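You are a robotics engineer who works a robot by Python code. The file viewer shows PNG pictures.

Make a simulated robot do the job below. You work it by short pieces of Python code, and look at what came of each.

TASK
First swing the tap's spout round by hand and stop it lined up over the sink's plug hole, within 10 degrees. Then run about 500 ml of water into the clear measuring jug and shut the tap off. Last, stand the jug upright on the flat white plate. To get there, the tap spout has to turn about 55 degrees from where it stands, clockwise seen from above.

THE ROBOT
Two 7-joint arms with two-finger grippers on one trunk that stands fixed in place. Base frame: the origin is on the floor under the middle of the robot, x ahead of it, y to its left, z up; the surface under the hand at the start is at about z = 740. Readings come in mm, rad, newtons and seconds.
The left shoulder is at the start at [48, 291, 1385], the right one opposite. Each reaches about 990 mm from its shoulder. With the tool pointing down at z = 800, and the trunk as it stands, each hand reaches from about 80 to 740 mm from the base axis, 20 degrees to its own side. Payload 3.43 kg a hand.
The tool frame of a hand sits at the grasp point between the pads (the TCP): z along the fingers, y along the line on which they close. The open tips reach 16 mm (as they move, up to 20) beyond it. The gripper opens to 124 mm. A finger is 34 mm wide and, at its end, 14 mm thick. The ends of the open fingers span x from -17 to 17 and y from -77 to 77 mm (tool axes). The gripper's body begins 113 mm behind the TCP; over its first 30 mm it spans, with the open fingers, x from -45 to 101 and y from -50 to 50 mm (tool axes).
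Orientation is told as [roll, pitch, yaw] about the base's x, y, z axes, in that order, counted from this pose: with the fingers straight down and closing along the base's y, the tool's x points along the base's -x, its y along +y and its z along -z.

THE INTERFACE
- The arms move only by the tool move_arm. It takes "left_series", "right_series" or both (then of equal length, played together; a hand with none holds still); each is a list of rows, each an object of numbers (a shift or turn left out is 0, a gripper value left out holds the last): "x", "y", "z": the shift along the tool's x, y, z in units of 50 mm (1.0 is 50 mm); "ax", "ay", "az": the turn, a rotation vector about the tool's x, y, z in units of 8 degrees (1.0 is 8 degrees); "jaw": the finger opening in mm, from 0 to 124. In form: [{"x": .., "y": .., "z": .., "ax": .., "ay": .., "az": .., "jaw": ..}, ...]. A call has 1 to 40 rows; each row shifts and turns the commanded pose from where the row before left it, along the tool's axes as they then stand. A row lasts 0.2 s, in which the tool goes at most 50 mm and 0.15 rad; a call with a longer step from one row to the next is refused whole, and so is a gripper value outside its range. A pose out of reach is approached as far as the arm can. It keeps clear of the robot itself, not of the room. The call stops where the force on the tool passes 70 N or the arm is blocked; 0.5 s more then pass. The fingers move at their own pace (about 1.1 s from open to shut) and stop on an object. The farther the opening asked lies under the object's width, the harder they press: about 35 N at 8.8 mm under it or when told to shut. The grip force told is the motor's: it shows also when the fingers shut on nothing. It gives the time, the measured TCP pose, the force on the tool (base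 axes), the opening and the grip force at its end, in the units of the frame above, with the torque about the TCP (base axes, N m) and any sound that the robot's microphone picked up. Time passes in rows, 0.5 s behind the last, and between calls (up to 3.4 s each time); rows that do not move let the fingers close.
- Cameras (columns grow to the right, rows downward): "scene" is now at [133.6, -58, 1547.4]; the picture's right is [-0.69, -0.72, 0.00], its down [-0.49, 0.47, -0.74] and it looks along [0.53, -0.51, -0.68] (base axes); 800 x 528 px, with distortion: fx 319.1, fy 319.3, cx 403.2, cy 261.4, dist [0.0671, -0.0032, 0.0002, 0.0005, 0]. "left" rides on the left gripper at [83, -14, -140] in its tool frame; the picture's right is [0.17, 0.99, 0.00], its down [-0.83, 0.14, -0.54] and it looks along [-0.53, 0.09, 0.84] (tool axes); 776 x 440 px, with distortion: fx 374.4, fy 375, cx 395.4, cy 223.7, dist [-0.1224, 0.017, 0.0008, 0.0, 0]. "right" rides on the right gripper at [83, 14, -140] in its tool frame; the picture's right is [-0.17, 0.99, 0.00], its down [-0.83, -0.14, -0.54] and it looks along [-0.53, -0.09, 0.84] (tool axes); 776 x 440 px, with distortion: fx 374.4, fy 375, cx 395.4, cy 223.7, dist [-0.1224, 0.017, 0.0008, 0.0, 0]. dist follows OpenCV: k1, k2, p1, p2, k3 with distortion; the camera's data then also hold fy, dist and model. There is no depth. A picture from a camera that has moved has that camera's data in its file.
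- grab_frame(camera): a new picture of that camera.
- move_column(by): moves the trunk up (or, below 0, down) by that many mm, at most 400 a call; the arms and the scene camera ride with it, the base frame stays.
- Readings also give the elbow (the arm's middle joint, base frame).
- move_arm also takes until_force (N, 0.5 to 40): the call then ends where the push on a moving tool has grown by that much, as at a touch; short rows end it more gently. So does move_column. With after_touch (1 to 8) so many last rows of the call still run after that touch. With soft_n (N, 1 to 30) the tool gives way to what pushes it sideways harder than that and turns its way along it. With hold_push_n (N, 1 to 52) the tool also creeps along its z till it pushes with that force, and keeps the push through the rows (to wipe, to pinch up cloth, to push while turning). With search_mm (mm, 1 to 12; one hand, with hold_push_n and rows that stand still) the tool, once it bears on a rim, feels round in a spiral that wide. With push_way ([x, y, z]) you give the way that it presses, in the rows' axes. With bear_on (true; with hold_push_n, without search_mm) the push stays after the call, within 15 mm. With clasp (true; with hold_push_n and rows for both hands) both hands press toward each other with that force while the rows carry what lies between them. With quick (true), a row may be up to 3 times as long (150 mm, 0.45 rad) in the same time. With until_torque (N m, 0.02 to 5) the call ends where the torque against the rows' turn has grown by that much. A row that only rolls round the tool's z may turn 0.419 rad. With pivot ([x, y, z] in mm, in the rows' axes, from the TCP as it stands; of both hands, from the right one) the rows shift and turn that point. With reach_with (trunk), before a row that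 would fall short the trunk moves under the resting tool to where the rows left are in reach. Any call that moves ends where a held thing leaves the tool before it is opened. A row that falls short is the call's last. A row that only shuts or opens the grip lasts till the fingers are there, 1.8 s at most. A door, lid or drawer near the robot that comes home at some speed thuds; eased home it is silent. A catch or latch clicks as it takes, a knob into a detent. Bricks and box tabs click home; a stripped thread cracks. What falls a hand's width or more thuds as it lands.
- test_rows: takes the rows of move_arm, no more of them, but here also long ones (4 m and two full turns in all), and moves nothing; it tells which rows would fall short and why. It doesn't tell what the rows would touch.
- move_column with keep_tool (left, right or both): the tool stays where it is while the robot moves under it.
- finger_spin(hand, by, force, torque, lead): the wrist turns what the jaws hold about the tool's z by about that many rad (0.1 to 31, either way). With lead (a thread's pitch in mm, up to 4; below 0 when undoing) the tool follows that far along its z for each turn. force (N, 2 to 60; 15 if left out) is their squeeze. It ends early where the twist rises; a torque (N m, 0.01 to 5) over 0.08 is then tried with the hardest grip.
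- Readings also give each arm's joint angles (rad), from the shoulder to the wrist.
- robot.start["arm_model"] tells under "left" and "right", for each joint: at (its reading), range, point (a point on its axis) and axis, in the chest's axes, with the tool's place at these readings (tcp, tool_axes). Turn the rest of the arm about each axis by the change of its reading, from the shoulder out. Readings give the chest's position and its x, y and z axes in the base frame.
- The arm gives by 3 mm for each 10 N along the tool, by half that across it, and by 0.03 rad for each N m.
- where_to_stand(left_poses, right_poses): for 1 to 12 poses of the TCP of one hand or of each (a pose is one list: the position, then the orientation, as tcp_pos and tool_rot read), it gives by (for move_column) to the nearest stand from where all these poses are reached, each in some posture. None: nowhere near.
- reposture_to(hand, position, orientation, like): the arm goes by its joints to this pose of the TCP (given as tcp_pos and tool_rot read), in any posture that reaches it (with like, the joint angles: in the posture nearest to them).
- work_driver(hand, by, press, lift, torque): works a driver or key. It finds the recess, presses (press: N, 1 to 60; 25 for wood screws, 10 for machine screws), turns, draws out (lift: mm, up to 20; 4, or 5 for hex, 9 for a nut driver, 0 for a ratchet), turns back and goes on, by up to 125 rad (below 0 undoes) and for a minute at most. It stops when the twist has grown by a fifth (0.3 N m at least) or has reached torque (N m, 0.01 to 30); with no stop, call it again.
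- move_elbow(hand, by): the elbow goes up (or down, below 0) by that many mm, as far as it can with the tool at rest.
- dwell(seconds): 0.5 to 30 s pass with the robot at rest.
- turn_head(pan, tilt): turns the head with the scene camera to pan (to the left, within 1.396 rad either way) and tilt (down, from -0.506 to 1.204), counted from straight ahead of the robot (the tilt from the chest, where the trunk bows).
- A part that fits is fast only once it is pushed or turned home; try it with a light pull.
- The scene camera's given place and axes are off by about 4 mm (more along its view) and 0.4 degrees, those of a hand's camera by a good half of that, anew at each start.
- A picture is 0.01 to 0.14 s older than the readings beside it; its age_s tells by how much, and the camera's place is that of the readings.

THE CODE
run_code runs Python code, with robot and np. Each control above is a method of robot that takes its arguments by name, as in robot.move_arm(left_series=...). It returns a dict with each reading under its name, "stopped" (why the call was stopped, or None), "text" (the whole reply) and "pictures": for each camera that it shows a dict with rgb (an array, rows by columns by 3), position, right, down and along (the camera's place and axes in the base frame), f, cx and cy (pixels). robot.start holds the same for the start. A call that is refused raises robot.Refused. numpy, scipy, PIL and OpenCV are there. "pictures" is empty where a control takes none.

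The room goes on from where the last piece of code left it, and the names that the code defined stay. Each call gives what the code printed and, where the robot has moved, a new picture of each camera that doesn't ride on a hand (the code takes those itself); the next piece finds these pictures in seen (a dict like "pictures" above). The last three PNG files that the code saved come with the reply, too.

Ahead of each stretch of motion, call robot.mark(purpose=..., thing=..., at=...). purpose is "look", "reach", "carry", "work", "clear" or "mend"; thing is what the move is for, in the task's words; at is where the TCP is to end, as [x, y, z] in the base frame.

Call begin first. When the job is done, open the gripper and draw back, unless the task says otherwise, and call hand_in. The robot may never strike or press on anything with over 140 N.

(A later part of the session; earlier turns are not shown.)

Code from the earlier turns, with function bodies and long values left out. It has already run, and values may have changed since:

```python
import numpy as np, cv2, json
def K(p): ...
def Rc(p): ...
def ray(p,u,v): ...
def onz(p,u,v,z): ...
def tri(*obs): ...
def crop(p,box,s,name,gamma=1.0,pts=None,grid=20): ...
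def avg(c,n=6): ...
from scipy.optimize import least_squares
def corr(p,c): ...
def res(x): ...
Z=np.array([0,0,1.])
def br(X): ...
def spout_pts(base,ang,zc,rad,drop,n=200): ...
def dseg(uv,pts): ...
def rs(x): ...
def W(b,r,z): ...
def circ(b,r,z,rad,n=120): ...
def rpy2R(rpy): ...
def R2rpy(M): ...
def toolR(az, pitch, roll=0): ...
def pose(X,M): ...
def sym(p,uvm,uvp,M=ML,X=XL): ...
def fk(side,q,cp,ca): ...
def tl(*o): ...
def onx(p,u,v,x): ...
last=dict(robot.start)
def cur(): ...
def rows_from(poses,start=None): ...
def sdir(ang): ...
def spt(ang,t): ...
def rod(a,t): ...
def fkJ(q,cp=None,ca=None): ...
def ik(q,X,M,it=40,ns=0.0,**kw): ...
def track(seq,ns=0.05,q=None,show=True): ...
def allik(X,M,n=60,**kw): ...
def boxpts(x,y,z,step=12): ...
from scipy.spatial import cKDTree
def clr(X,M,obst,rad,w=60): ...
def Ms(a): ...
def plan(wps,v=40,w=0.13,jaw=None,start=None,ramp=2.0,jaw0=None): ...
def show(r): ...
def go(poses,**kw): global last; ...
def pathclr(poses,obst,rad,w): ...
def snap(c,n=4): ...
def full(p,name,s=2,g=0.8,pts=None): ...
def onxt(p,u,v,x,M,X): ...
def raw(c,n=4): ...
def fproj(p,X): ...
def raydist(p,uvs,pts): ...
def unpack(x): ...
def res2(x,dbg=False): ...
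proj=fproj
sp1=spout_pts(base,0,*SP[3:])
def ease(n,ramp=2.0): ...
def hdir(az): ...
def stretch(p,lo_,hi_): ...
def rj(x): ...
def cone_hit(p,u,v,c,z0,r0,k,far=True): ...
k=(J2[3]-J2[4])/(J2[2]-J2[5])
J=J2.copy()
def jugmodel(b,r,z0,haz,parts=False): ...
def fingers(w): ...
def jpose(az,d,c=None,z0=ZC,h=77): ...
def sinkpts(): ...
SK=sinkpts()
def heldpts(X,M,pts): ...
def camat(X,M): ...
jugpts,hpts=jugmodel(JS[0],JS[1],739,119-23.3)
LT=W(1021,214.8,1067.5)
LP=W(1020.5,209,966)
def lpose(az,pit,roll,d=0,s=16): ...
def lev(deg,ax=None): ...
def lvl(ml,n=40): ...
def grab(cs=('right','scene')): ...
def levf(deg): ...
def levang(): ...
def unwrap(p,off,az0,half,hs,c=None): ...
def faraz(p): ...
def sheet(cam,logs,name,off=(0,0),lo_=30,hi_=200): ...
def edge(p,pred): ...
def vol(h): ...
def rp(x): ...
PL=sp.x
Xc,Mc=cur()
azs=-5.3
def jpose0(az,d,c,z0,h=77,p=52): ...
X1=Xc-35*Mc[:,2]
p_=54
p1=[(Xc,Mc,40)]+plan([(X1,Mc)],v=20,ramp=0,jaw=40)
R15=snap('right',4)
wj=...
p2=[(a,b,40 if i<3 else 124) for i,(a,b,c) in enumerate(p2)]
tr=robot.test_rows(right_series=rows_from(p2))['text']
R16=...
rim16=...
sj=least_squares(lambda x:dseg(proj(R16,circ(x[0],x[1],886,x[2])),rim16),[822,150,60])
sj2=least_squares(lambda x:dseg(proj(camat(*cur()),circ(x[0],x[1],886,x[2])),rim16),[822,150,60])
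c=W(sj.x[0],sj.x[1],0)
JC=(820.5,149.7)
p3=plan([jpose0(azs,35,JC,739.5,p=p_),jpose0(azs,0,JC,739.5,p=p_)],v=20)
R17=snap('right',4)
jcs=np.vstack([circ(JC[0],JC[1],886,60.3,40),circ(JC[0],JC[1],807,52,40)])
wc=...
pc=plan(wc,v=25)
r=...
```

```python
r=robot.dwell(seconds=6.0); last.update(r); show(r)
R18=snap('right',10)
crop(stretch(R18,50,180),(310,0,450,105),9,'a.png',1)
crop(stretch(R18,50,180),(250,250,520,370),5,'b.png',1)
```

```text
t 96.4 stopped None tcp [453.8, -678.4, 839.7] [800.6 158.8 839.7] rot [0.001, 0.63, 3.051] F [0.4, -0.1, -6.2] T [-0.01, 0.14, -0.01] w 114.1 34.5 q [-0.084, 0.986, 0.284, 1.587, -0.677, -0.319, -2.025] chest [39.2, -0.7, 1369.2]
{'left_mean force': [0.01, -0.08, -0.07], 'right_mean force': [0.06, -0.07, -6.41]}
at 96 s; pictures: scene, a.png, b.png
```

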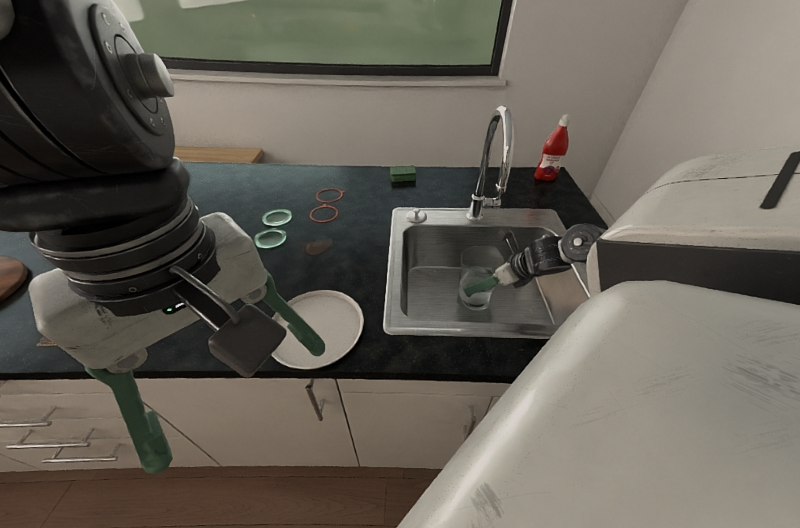

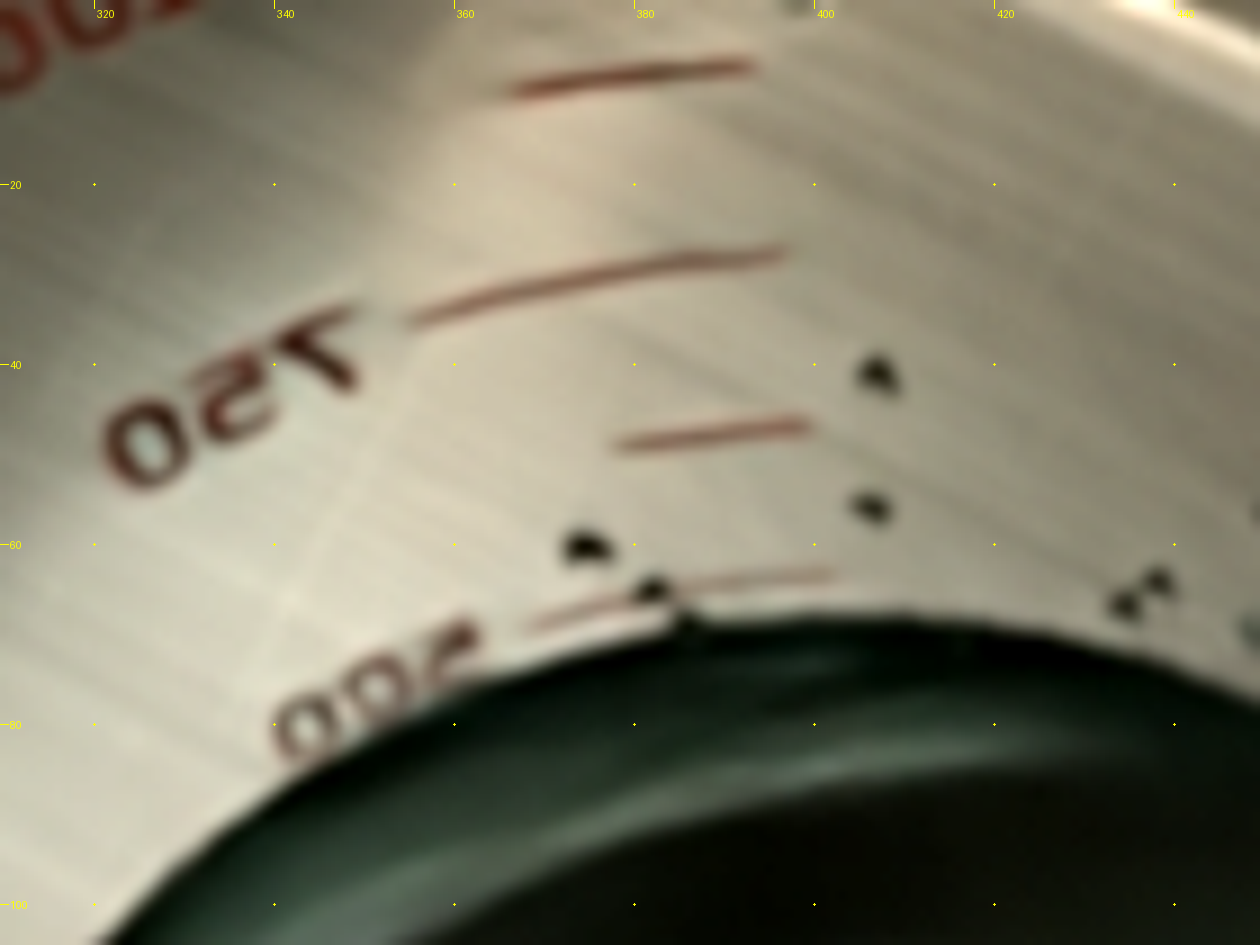

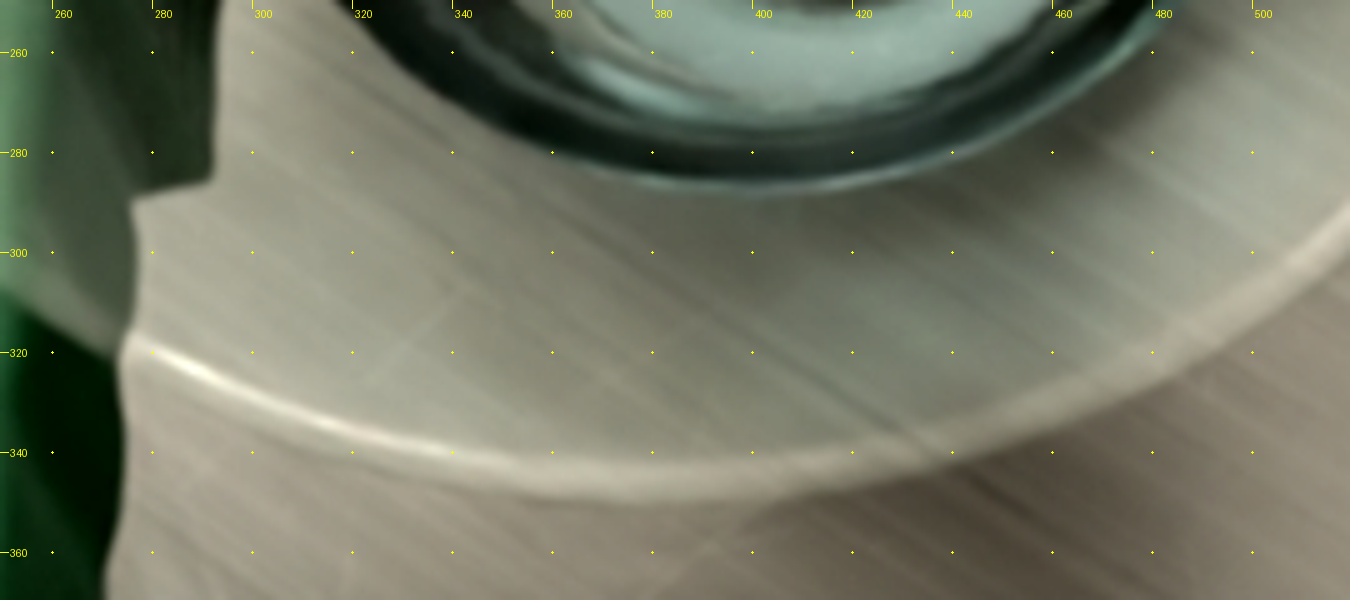

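```python
wc=[jpose0(azs,0,(765,80),875,p=p_),jpose0(0,0,(725,8),945,p=p_),jpose0(10,0,(610,-205),960,p=p_),jpose0(12,0,PL[:2],934,p=p_)]
pc=plan(wc,v=28,ramp=3.5)
jp,hp=jugmodel(JC[0],JC[1],739.5,96); jall=np.vstack([jp[::7],hp]); TS=cKDTree(SK)
print(len(pc),pathclr(pc,sp1,12,115),[round(TS.query(heldpts(a,b,jall))[0].min()) for a,b,c in pc])
tr=robot.test_rows(right_series=rows_from(pc+plan([jpose0(12,0,PL[:2],908,p=p_)],v=5,ramp=1,start=pc[-1][:2])))['text']; print(tr)
q=track([p[:2] for p in pc[::4]]+[pc[-1][:2]])
if 'every' in tr:
    r=go(pc); print(r['right_elbow'])
    R19=snap('right',4); full(R19,'a.png',pts=proj(R19,np.vstack([heldpts(*cur(),jcs),circ(*PL,40)])))
    print(robot.test_rows(right_series=rows_from(plan([jpose0(12,0,PL[:2],906,p=p_)],v=4,ramp=1)))['text'])
```

```text
24 [37 97] [91, 96, 105, 114, 105, 97, 88, 81, 75, 62, 49, 41, 42, 44, 46, 47, 49, 49, 50, 48, 39, 31, 25, 24]
every row is in reach
[799.2 157.4 843.1] [-0.1   1.    0.28  1.6  -0.67 -0.32 -2.  ] 0.0 elbow [  -5. -620. 1169.] wrist [ 310. -663. 1041.]
[767.5 120.2 914. ] [-0.21  1.08  0.41  1.87 -0.78 -0.44 -1.75] 0.0 elbow [ -11. -637. 1202.] wrist [ 314. -614. 1112.]
[729.2  59.1 996.7] [-0.18  1.25  0.45  2.12 -0.97 -0.5  -1.39] 0.0 elbow [  26. -661. 1253.] wrist [ 330. -551. 1195.]
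[ 681.8  -30.5 1029.2] [ 0.56  1.3  -0.22  2.24 -1.15 -0.57 -1.11] 0.0 elbow [ 109. -661. 1261.] wrist [ 360. -467. 1227.]
[ 630.8 -127.4 1035.8] [ 1.08  1.03 -0.64  2.24 -1.46 -0.7  -0.86] 0.0 elbow [ 217. -611. 1215.] wrist [ 393. -374. 1234.]
[ 578.5 -222.  1026.6] [ 1.4   0.82 -1.06  2.16 -1.46 -0.78 -0.69] 0.0 elbow [ 310. -553. 1229.] wrist [ 425. -280. 1225.]
[ 562.5 -249.3 1011. ] [ 1.44  0.75 -1.16  2.1  -1.4  -0.81 -0.69] 0.0 elbow [ 329. -533. 1229.] wrist [ 433. -251. 1209.]
t 101.7 stopped None tcp [572.5, -220.2, 1012.0] [ 560.5 -249.1 1012. ] rot [-0.001, 0.627, -2.934] F [0.4, 0.0, -6.5] T [-0.07, 0.14, 0.01] w 113.7 34.5 q [1.662, 0.784, -1.457, 2.122, -1.241, -0.761, -0.625] chest [40.5, -0.3, 1367.3]
{"right joints allow a turn about the tool's z of": [3.665, -2.443]}
[344.8, -539.4, 1280.7]
every row is in reach
at 102 s; pictures: scene, a.png
```

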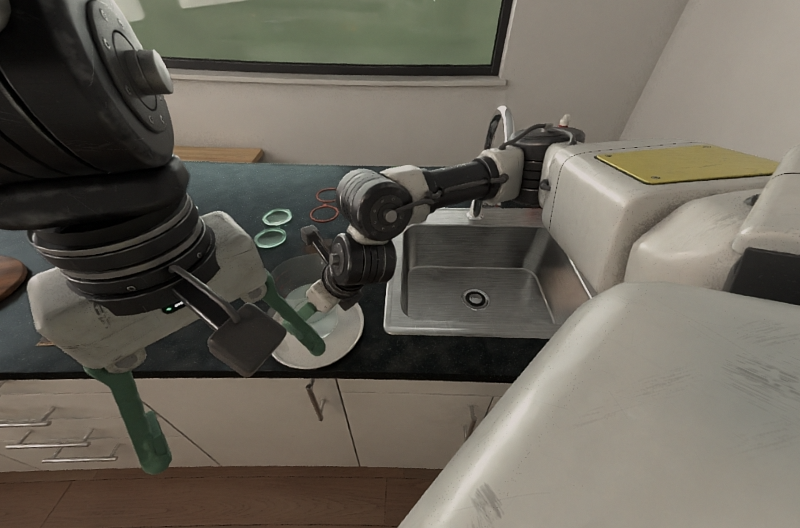

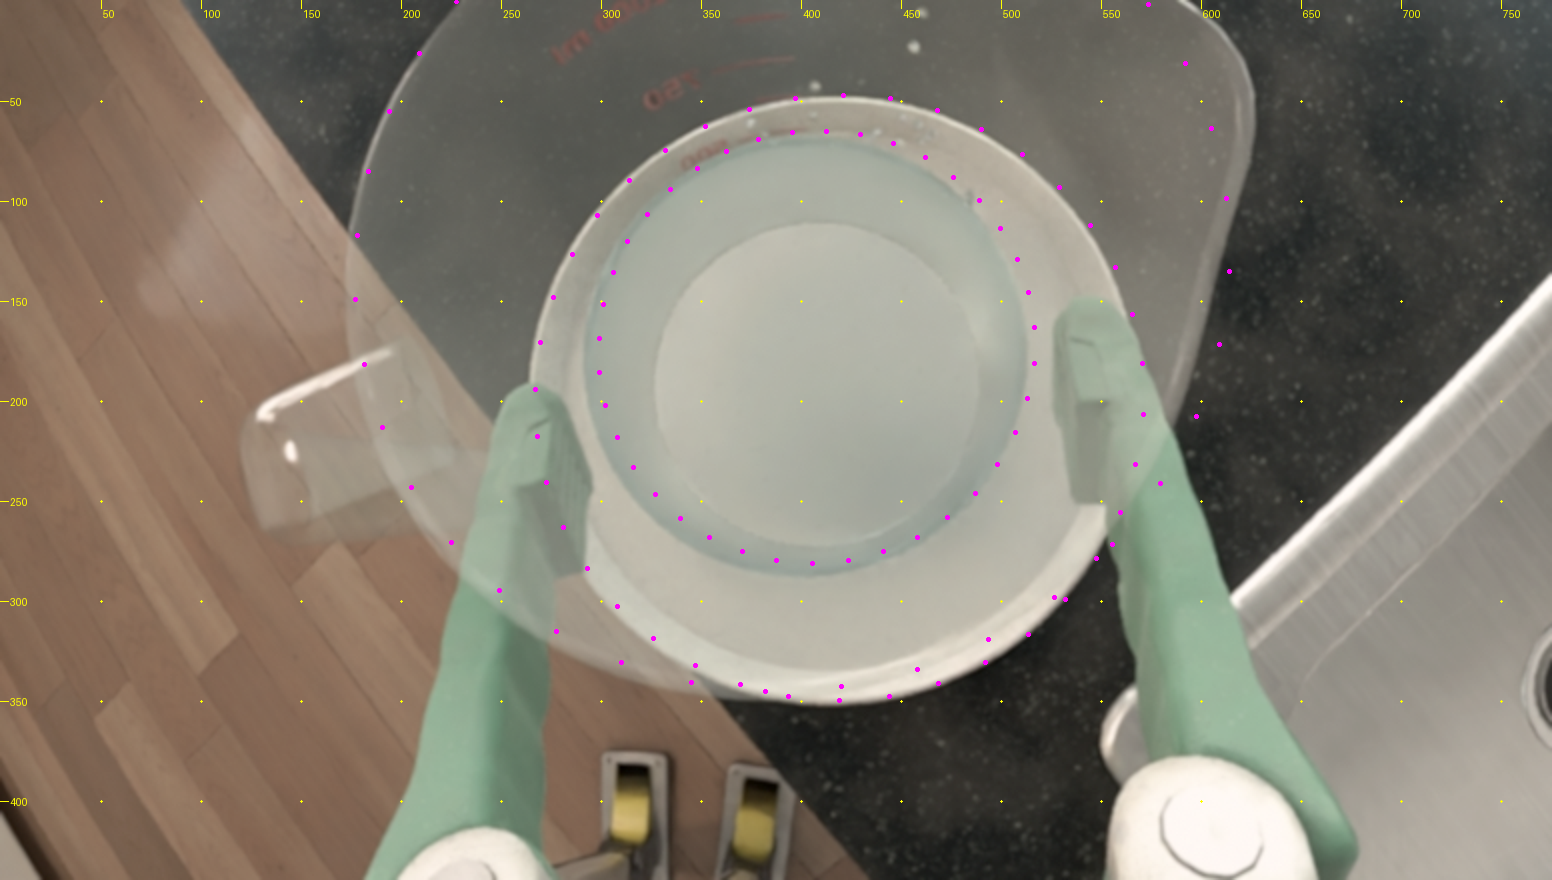

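```python
ps=plan([jpose0(12,0,PL[:2],904,p=p_)],v=3.5,ramp=1)
r=go(ps,until_force=7.0); print(r['right_elbow'])
R20=snap('right',4); full(R20,'a.png')
Xc,Mc=cur(); JP=br(heldpts(Xc,Mc,W(JC[0],JC[1],739.5)[None])[0]); print(JP)
```

```text
t 104.0 stopped stopped in row 9 (right hand): the force on the tool changed by as much as was asked; the commanded pose now lies on the row's line, as far along as the tool got tcp [575.0, -222.0, 992.0] [ 563.6 -249.6  992. ] rot [-0.004, 0.634, -2.936] F [0.5, 0.2, -5.9] T [-0.02, 0.16, 0.0] w 113.7 34.0 q [1.606, 0.798, -1.459, 2.094, -1.154, -0.798, -0.719] chest [40.4, -0.5, 1367.2]
{"right joints allow a turn about the tool's z of": [3.84, -2.443], 'stopped in row 9 (right hand)': "the force on the tool changed by as much as was asked; the commanded pose now lies on the row's line, as far along as the tool got"}
[336.2, -544.4, 1266.6]
[ 577.3 -268.5  916.9]
at 104 s; pictures: scene, a.png
```

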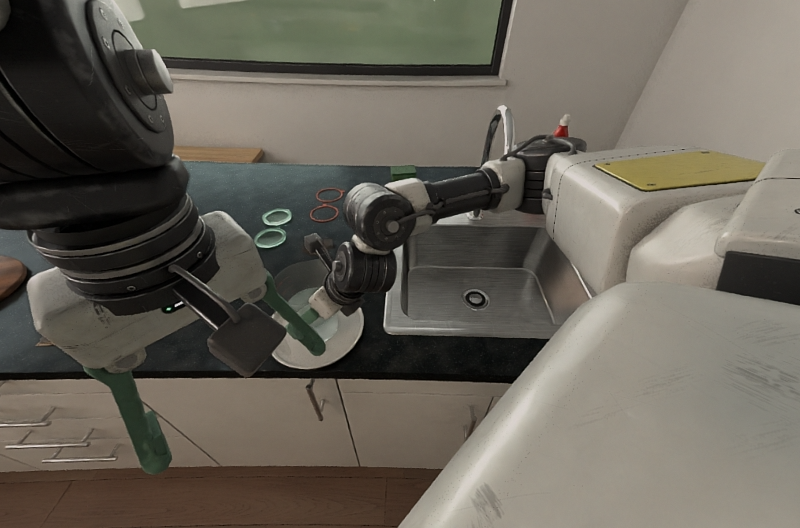

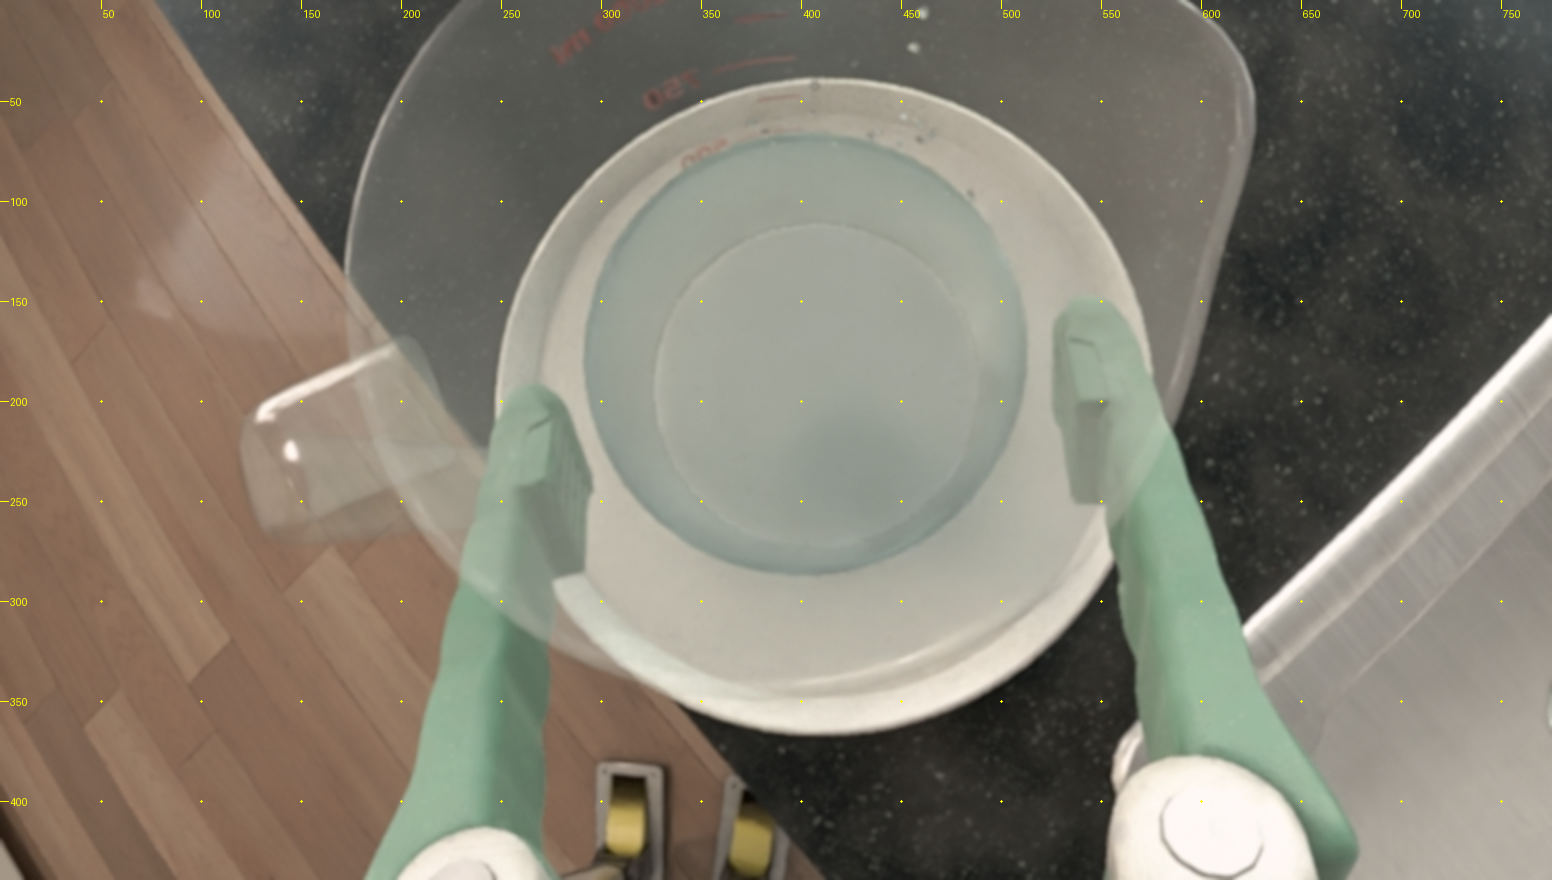

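```python
r=go([(Xc-1.5*Z,Mc,None),(Xc-3*Z,Mc,None)]+[(Xc-3*Z,Mc,None)]*2)
Xc,Mc=cur(); JP=br(heldpts(Xc,Mc,W(JC[0],JC[1],739.5)[None])[0]); print(JP)
jp,hp=jugmodel(JP[0],JP[1],JP[2],96+17.3)
Xe=Xc-125*Mc[:,2]+np.array([-12,-35,0.])
pr=[(Xc,Mc,124)]+plan([(Xc-45*Mc[:,2],Mc),(Xc-85*Mc[:,2],Mc),(Xe,Mc)],v=25,jaw=124)
tr=robot.test_rows(right_series=rows_from(pr))['text']; print(tr,[clr(a,b,jp,0,124)[1] for a,b,c in pr],pathclr(pr,hp,6,124))
if r['right_ft_force'][2]>-3 and 'every' in tr:
    robot.mark(purpose='clear',thing="clear measuring jug",at=[float(v) for v in Xe])
    r=go(pr); print(r['right_elbow'])
    R21=snap('right',6); L21=snap('left',8); S21=snap('scene',8)
    full(R21,'a.png'); full(L21,'b.png'); crop(S21,(240,90,600,390),4,'c.png',0.8,pts=proj(S21,sp1[::12]))
```

```text
t 104.9 stopped None tcp [574.7, -221.9, 990.5] [ 563.3 -249.5  990.5] rot [-0.002, 0.634, -2.936] F [2.1, 0.3, 2.0] T [-0.16, -0.06, -0.08] w 113.7 33.7 q [1.604, 0.798, -1.459, 2.094, -1.154, -0.799, -0.719] chest [39.5, 0.3, 1367.7]
{'left_mean force': [-0.19, 0.45, -0.07], 'right_mean force': [1.72, 0.21, 1.71], "right joints allow a turn about the tool's z of": [3.84, -2.269]}
[ 577.2 -268.3  915.4]
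every row is in reach [4, 4, 6, 10, 15, 23, 33, 43, 46] [51  8]
t 108.2 stopped None tcp [490.5, -273.3, 1090.2] [ 540.1 -153.6 1090.2] rot [0.003, 0.628, -2.929] F [1.1, 0.1, 1.6] T [-0.02, 0.02, 0.03] w 124.1 0.0 q [2.15, 0.956, -1.808, 2.489, -1.251, -0.586, -0.316] chest [39.6, 0.4, 1367.4]
{"right joints allow a turn about the tool's z of": [3.316, -2.618]}
[301.2, -590.0, 1404.0]
at 108 s; pictures: scene, a.png, b.png, c.png
```

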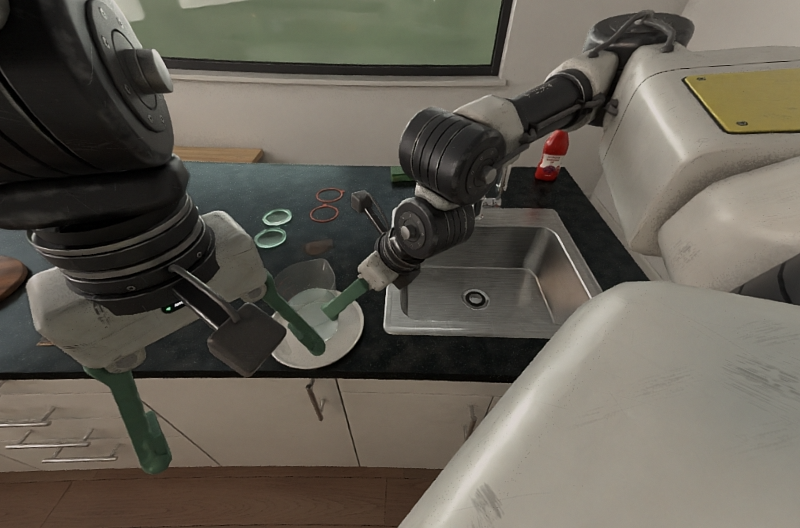

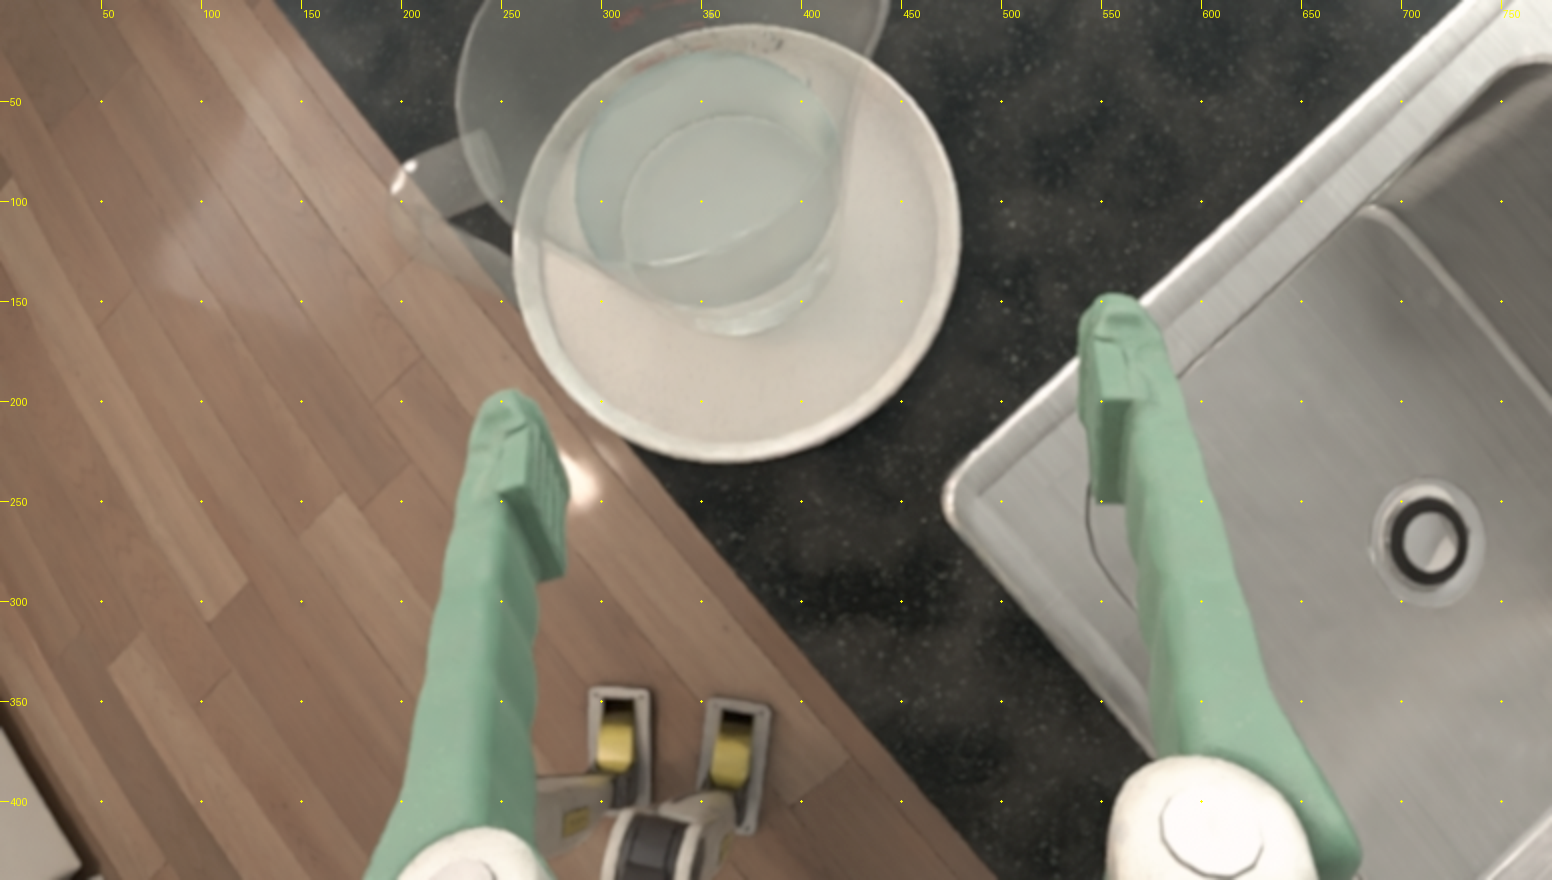

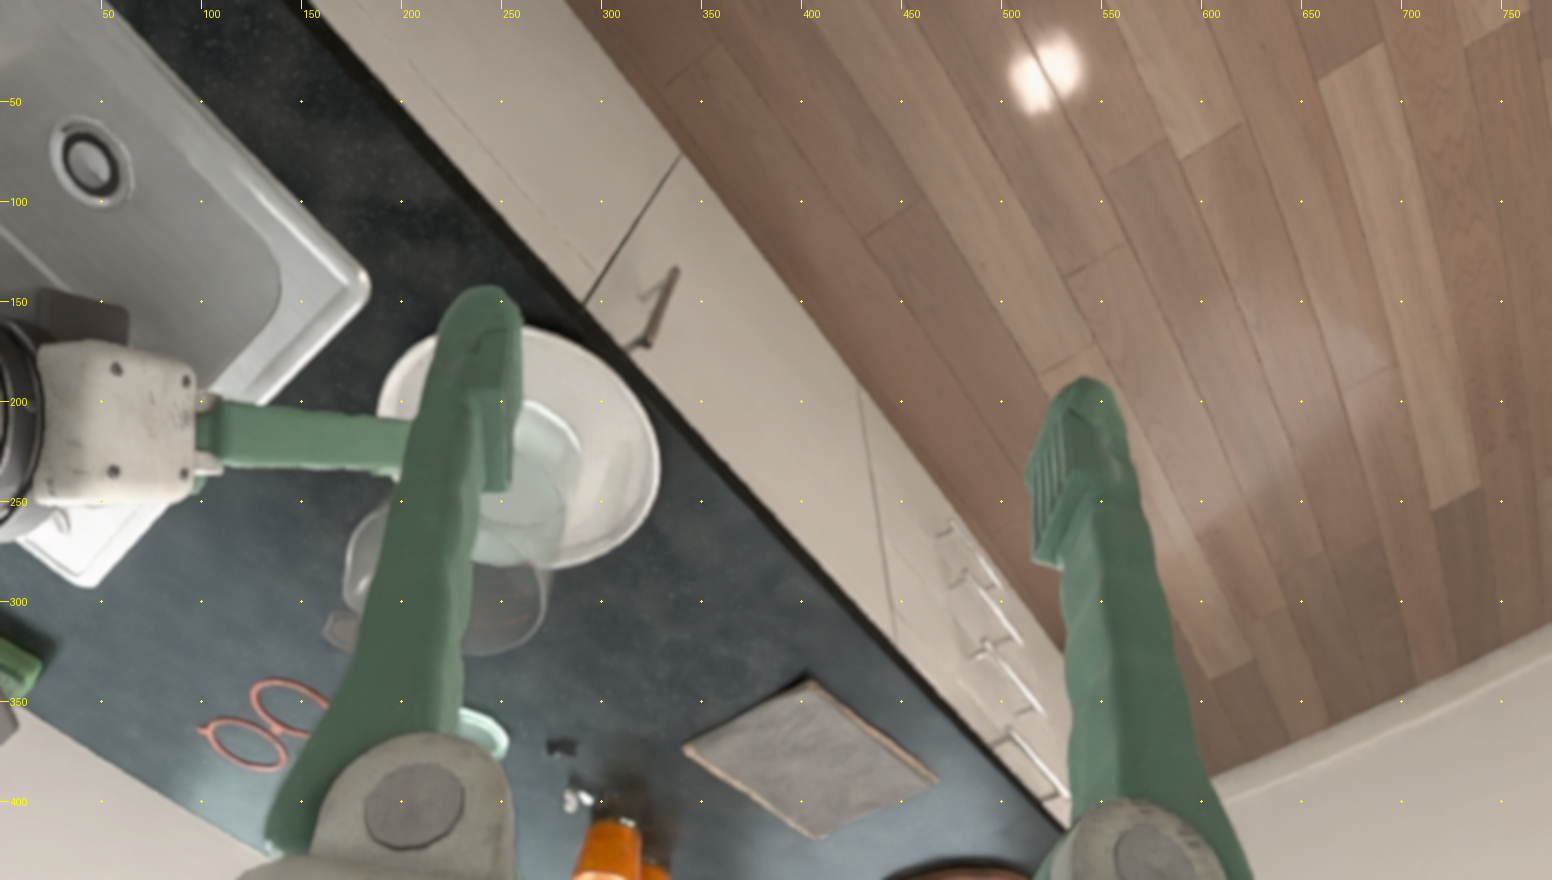

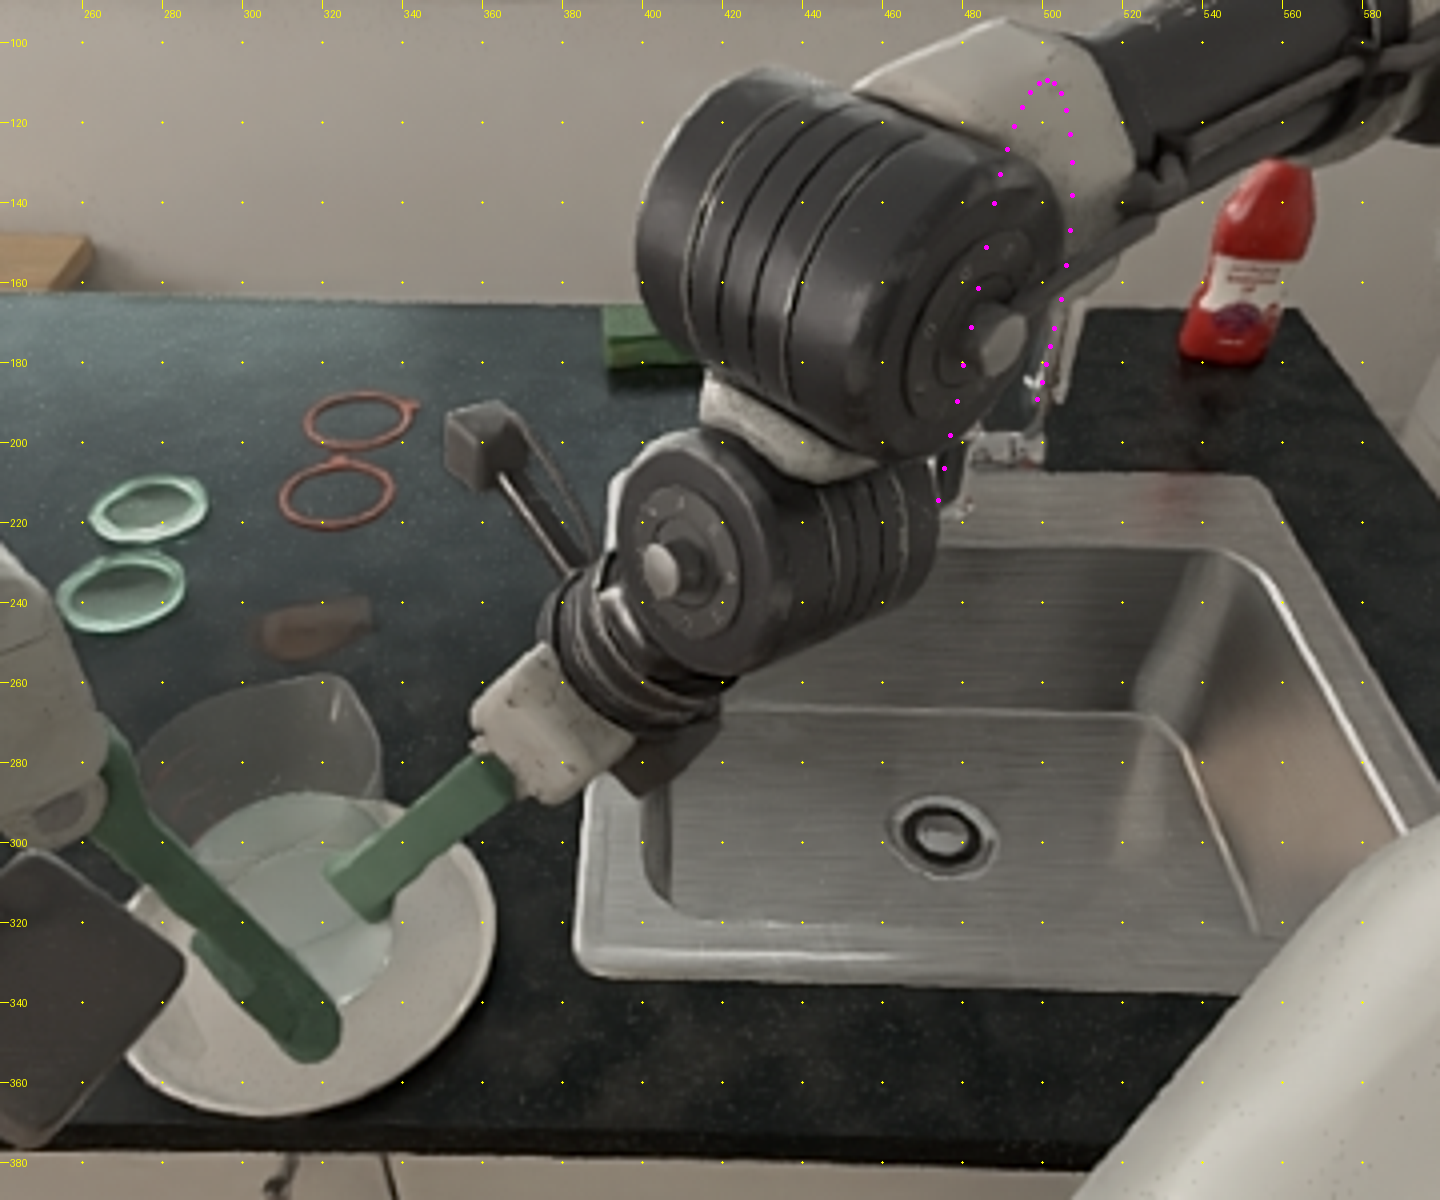

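```python
Xc,Mc=cur(); Xe=Xc+np.array([-8,-75,25.])
pr=plan([(Xe,Mc)],v=30); tr=robot.test_rows(right_series=rows_from(pr))['text']; print(tr,[clr(a,b,jp,0,124)[1] for a,b,c in pr],pathclr(pr,hp,6,124))
if 'every' in tr:
    robot.mark(purpose='clear',thing="clear measuring jug",at=[float(v) for v in Xe])
    r=go(pr+[pr[-1]]*2); print(r['right_elbow'])
L22=snap('left',8); S22=snap('scene',8)
def rings(p): return proj(p,np.vstack([circ(JP[0]+1,JP[1]-2,JP[2]+146.5,60.3,30),circ(JP[0]+1,JP[1]-2,JP[2]+67.1,52.6,30)]))
crop(L22,(160,150,340,340),6,'a.png',0.9,pts=rings(L22)); crop(S22,(240,90,600,390),4,'b.png',0.8,pts=np.vstack([rings(S22),proj(S22,sp1[::12])]))
```

```text
every row is in reach [47, 53, 64, 74, 78] [192  83]
t 109.7 stopped None tcp [481.1, -348.9, 1115.9] [ 586.9  -93.5 1115.9] rot [0.001, 0.628, -2.929] F [0.6, -0.5, 1.1] T [-0.01, -0.02, 0.01] w 124.1 0.2 q [2.182, 1.265, -1.73, 2.494, -1.206, -0.431, -0.62] chest [39.5, 0.3, 1367.4]
{'left_mean force': [0.38, 0.36, 0.64], 'right_mean force': [0.03, -0.1, 0.3], "right joints allow a turn about the tool's z of": [3.491, -2.269]}
[198.9, -650.0, 1390.7]
at 110 s; pictures: scene, a.png, b.png
```

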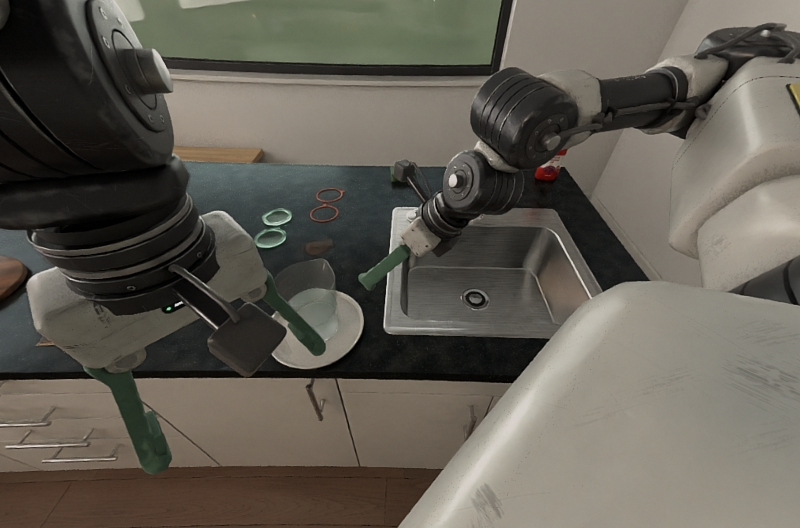

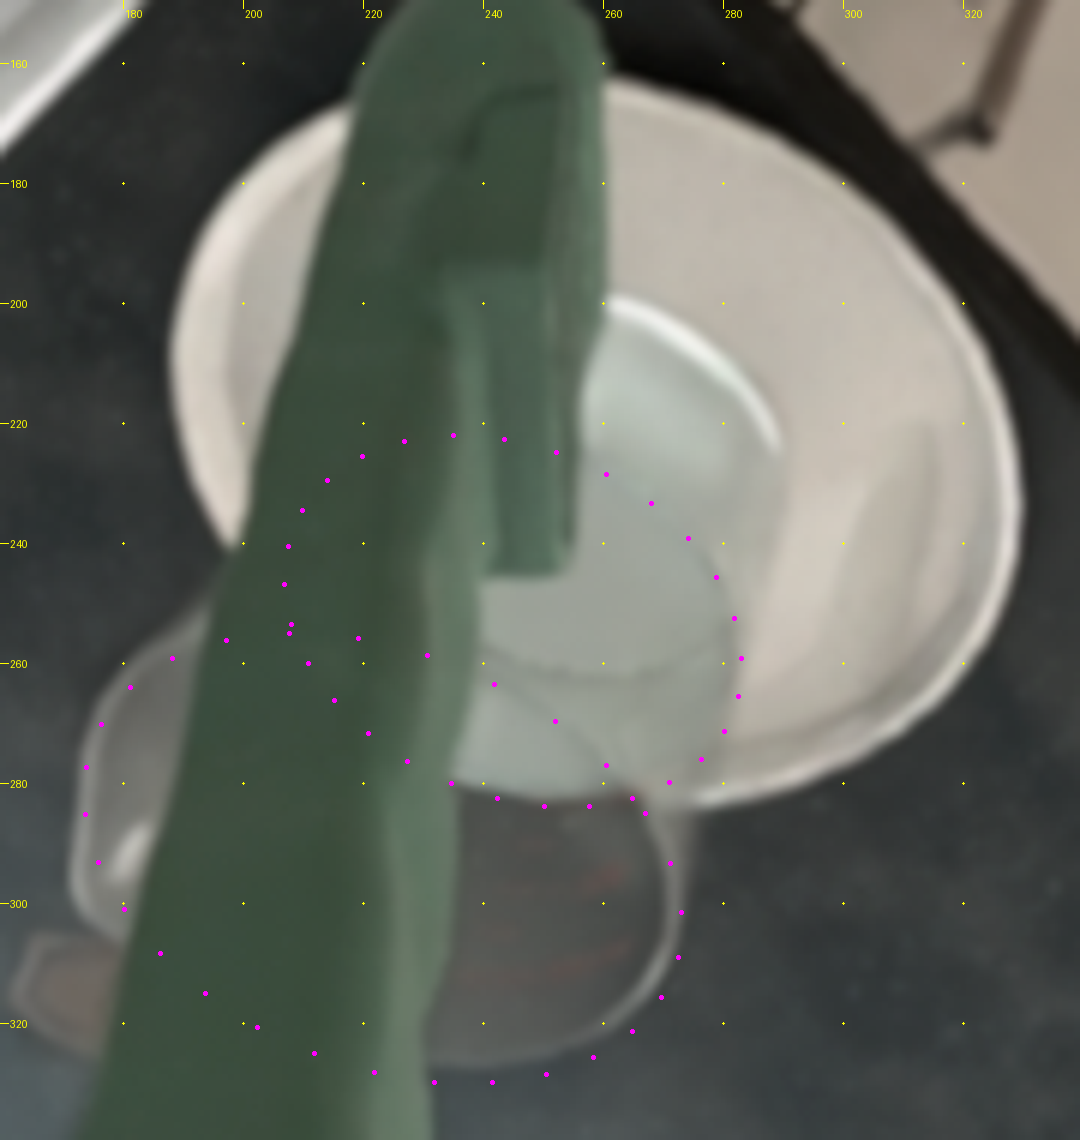

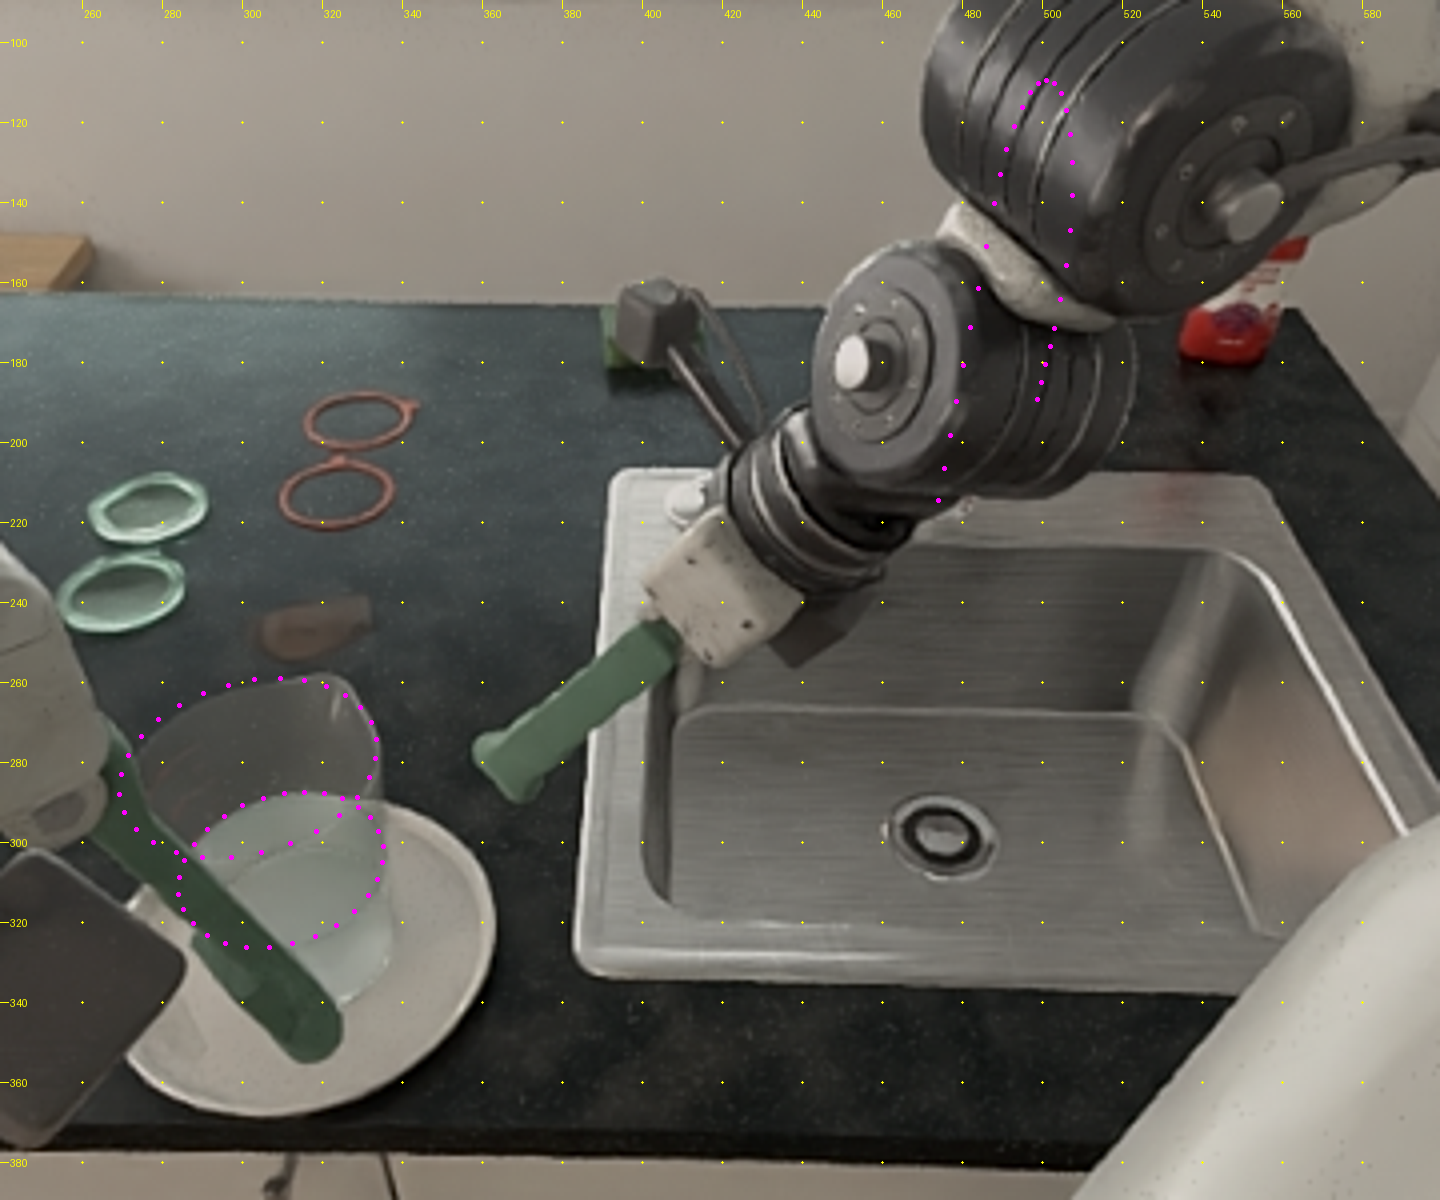

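Request:
hand_in()

```text
Handed in.
```

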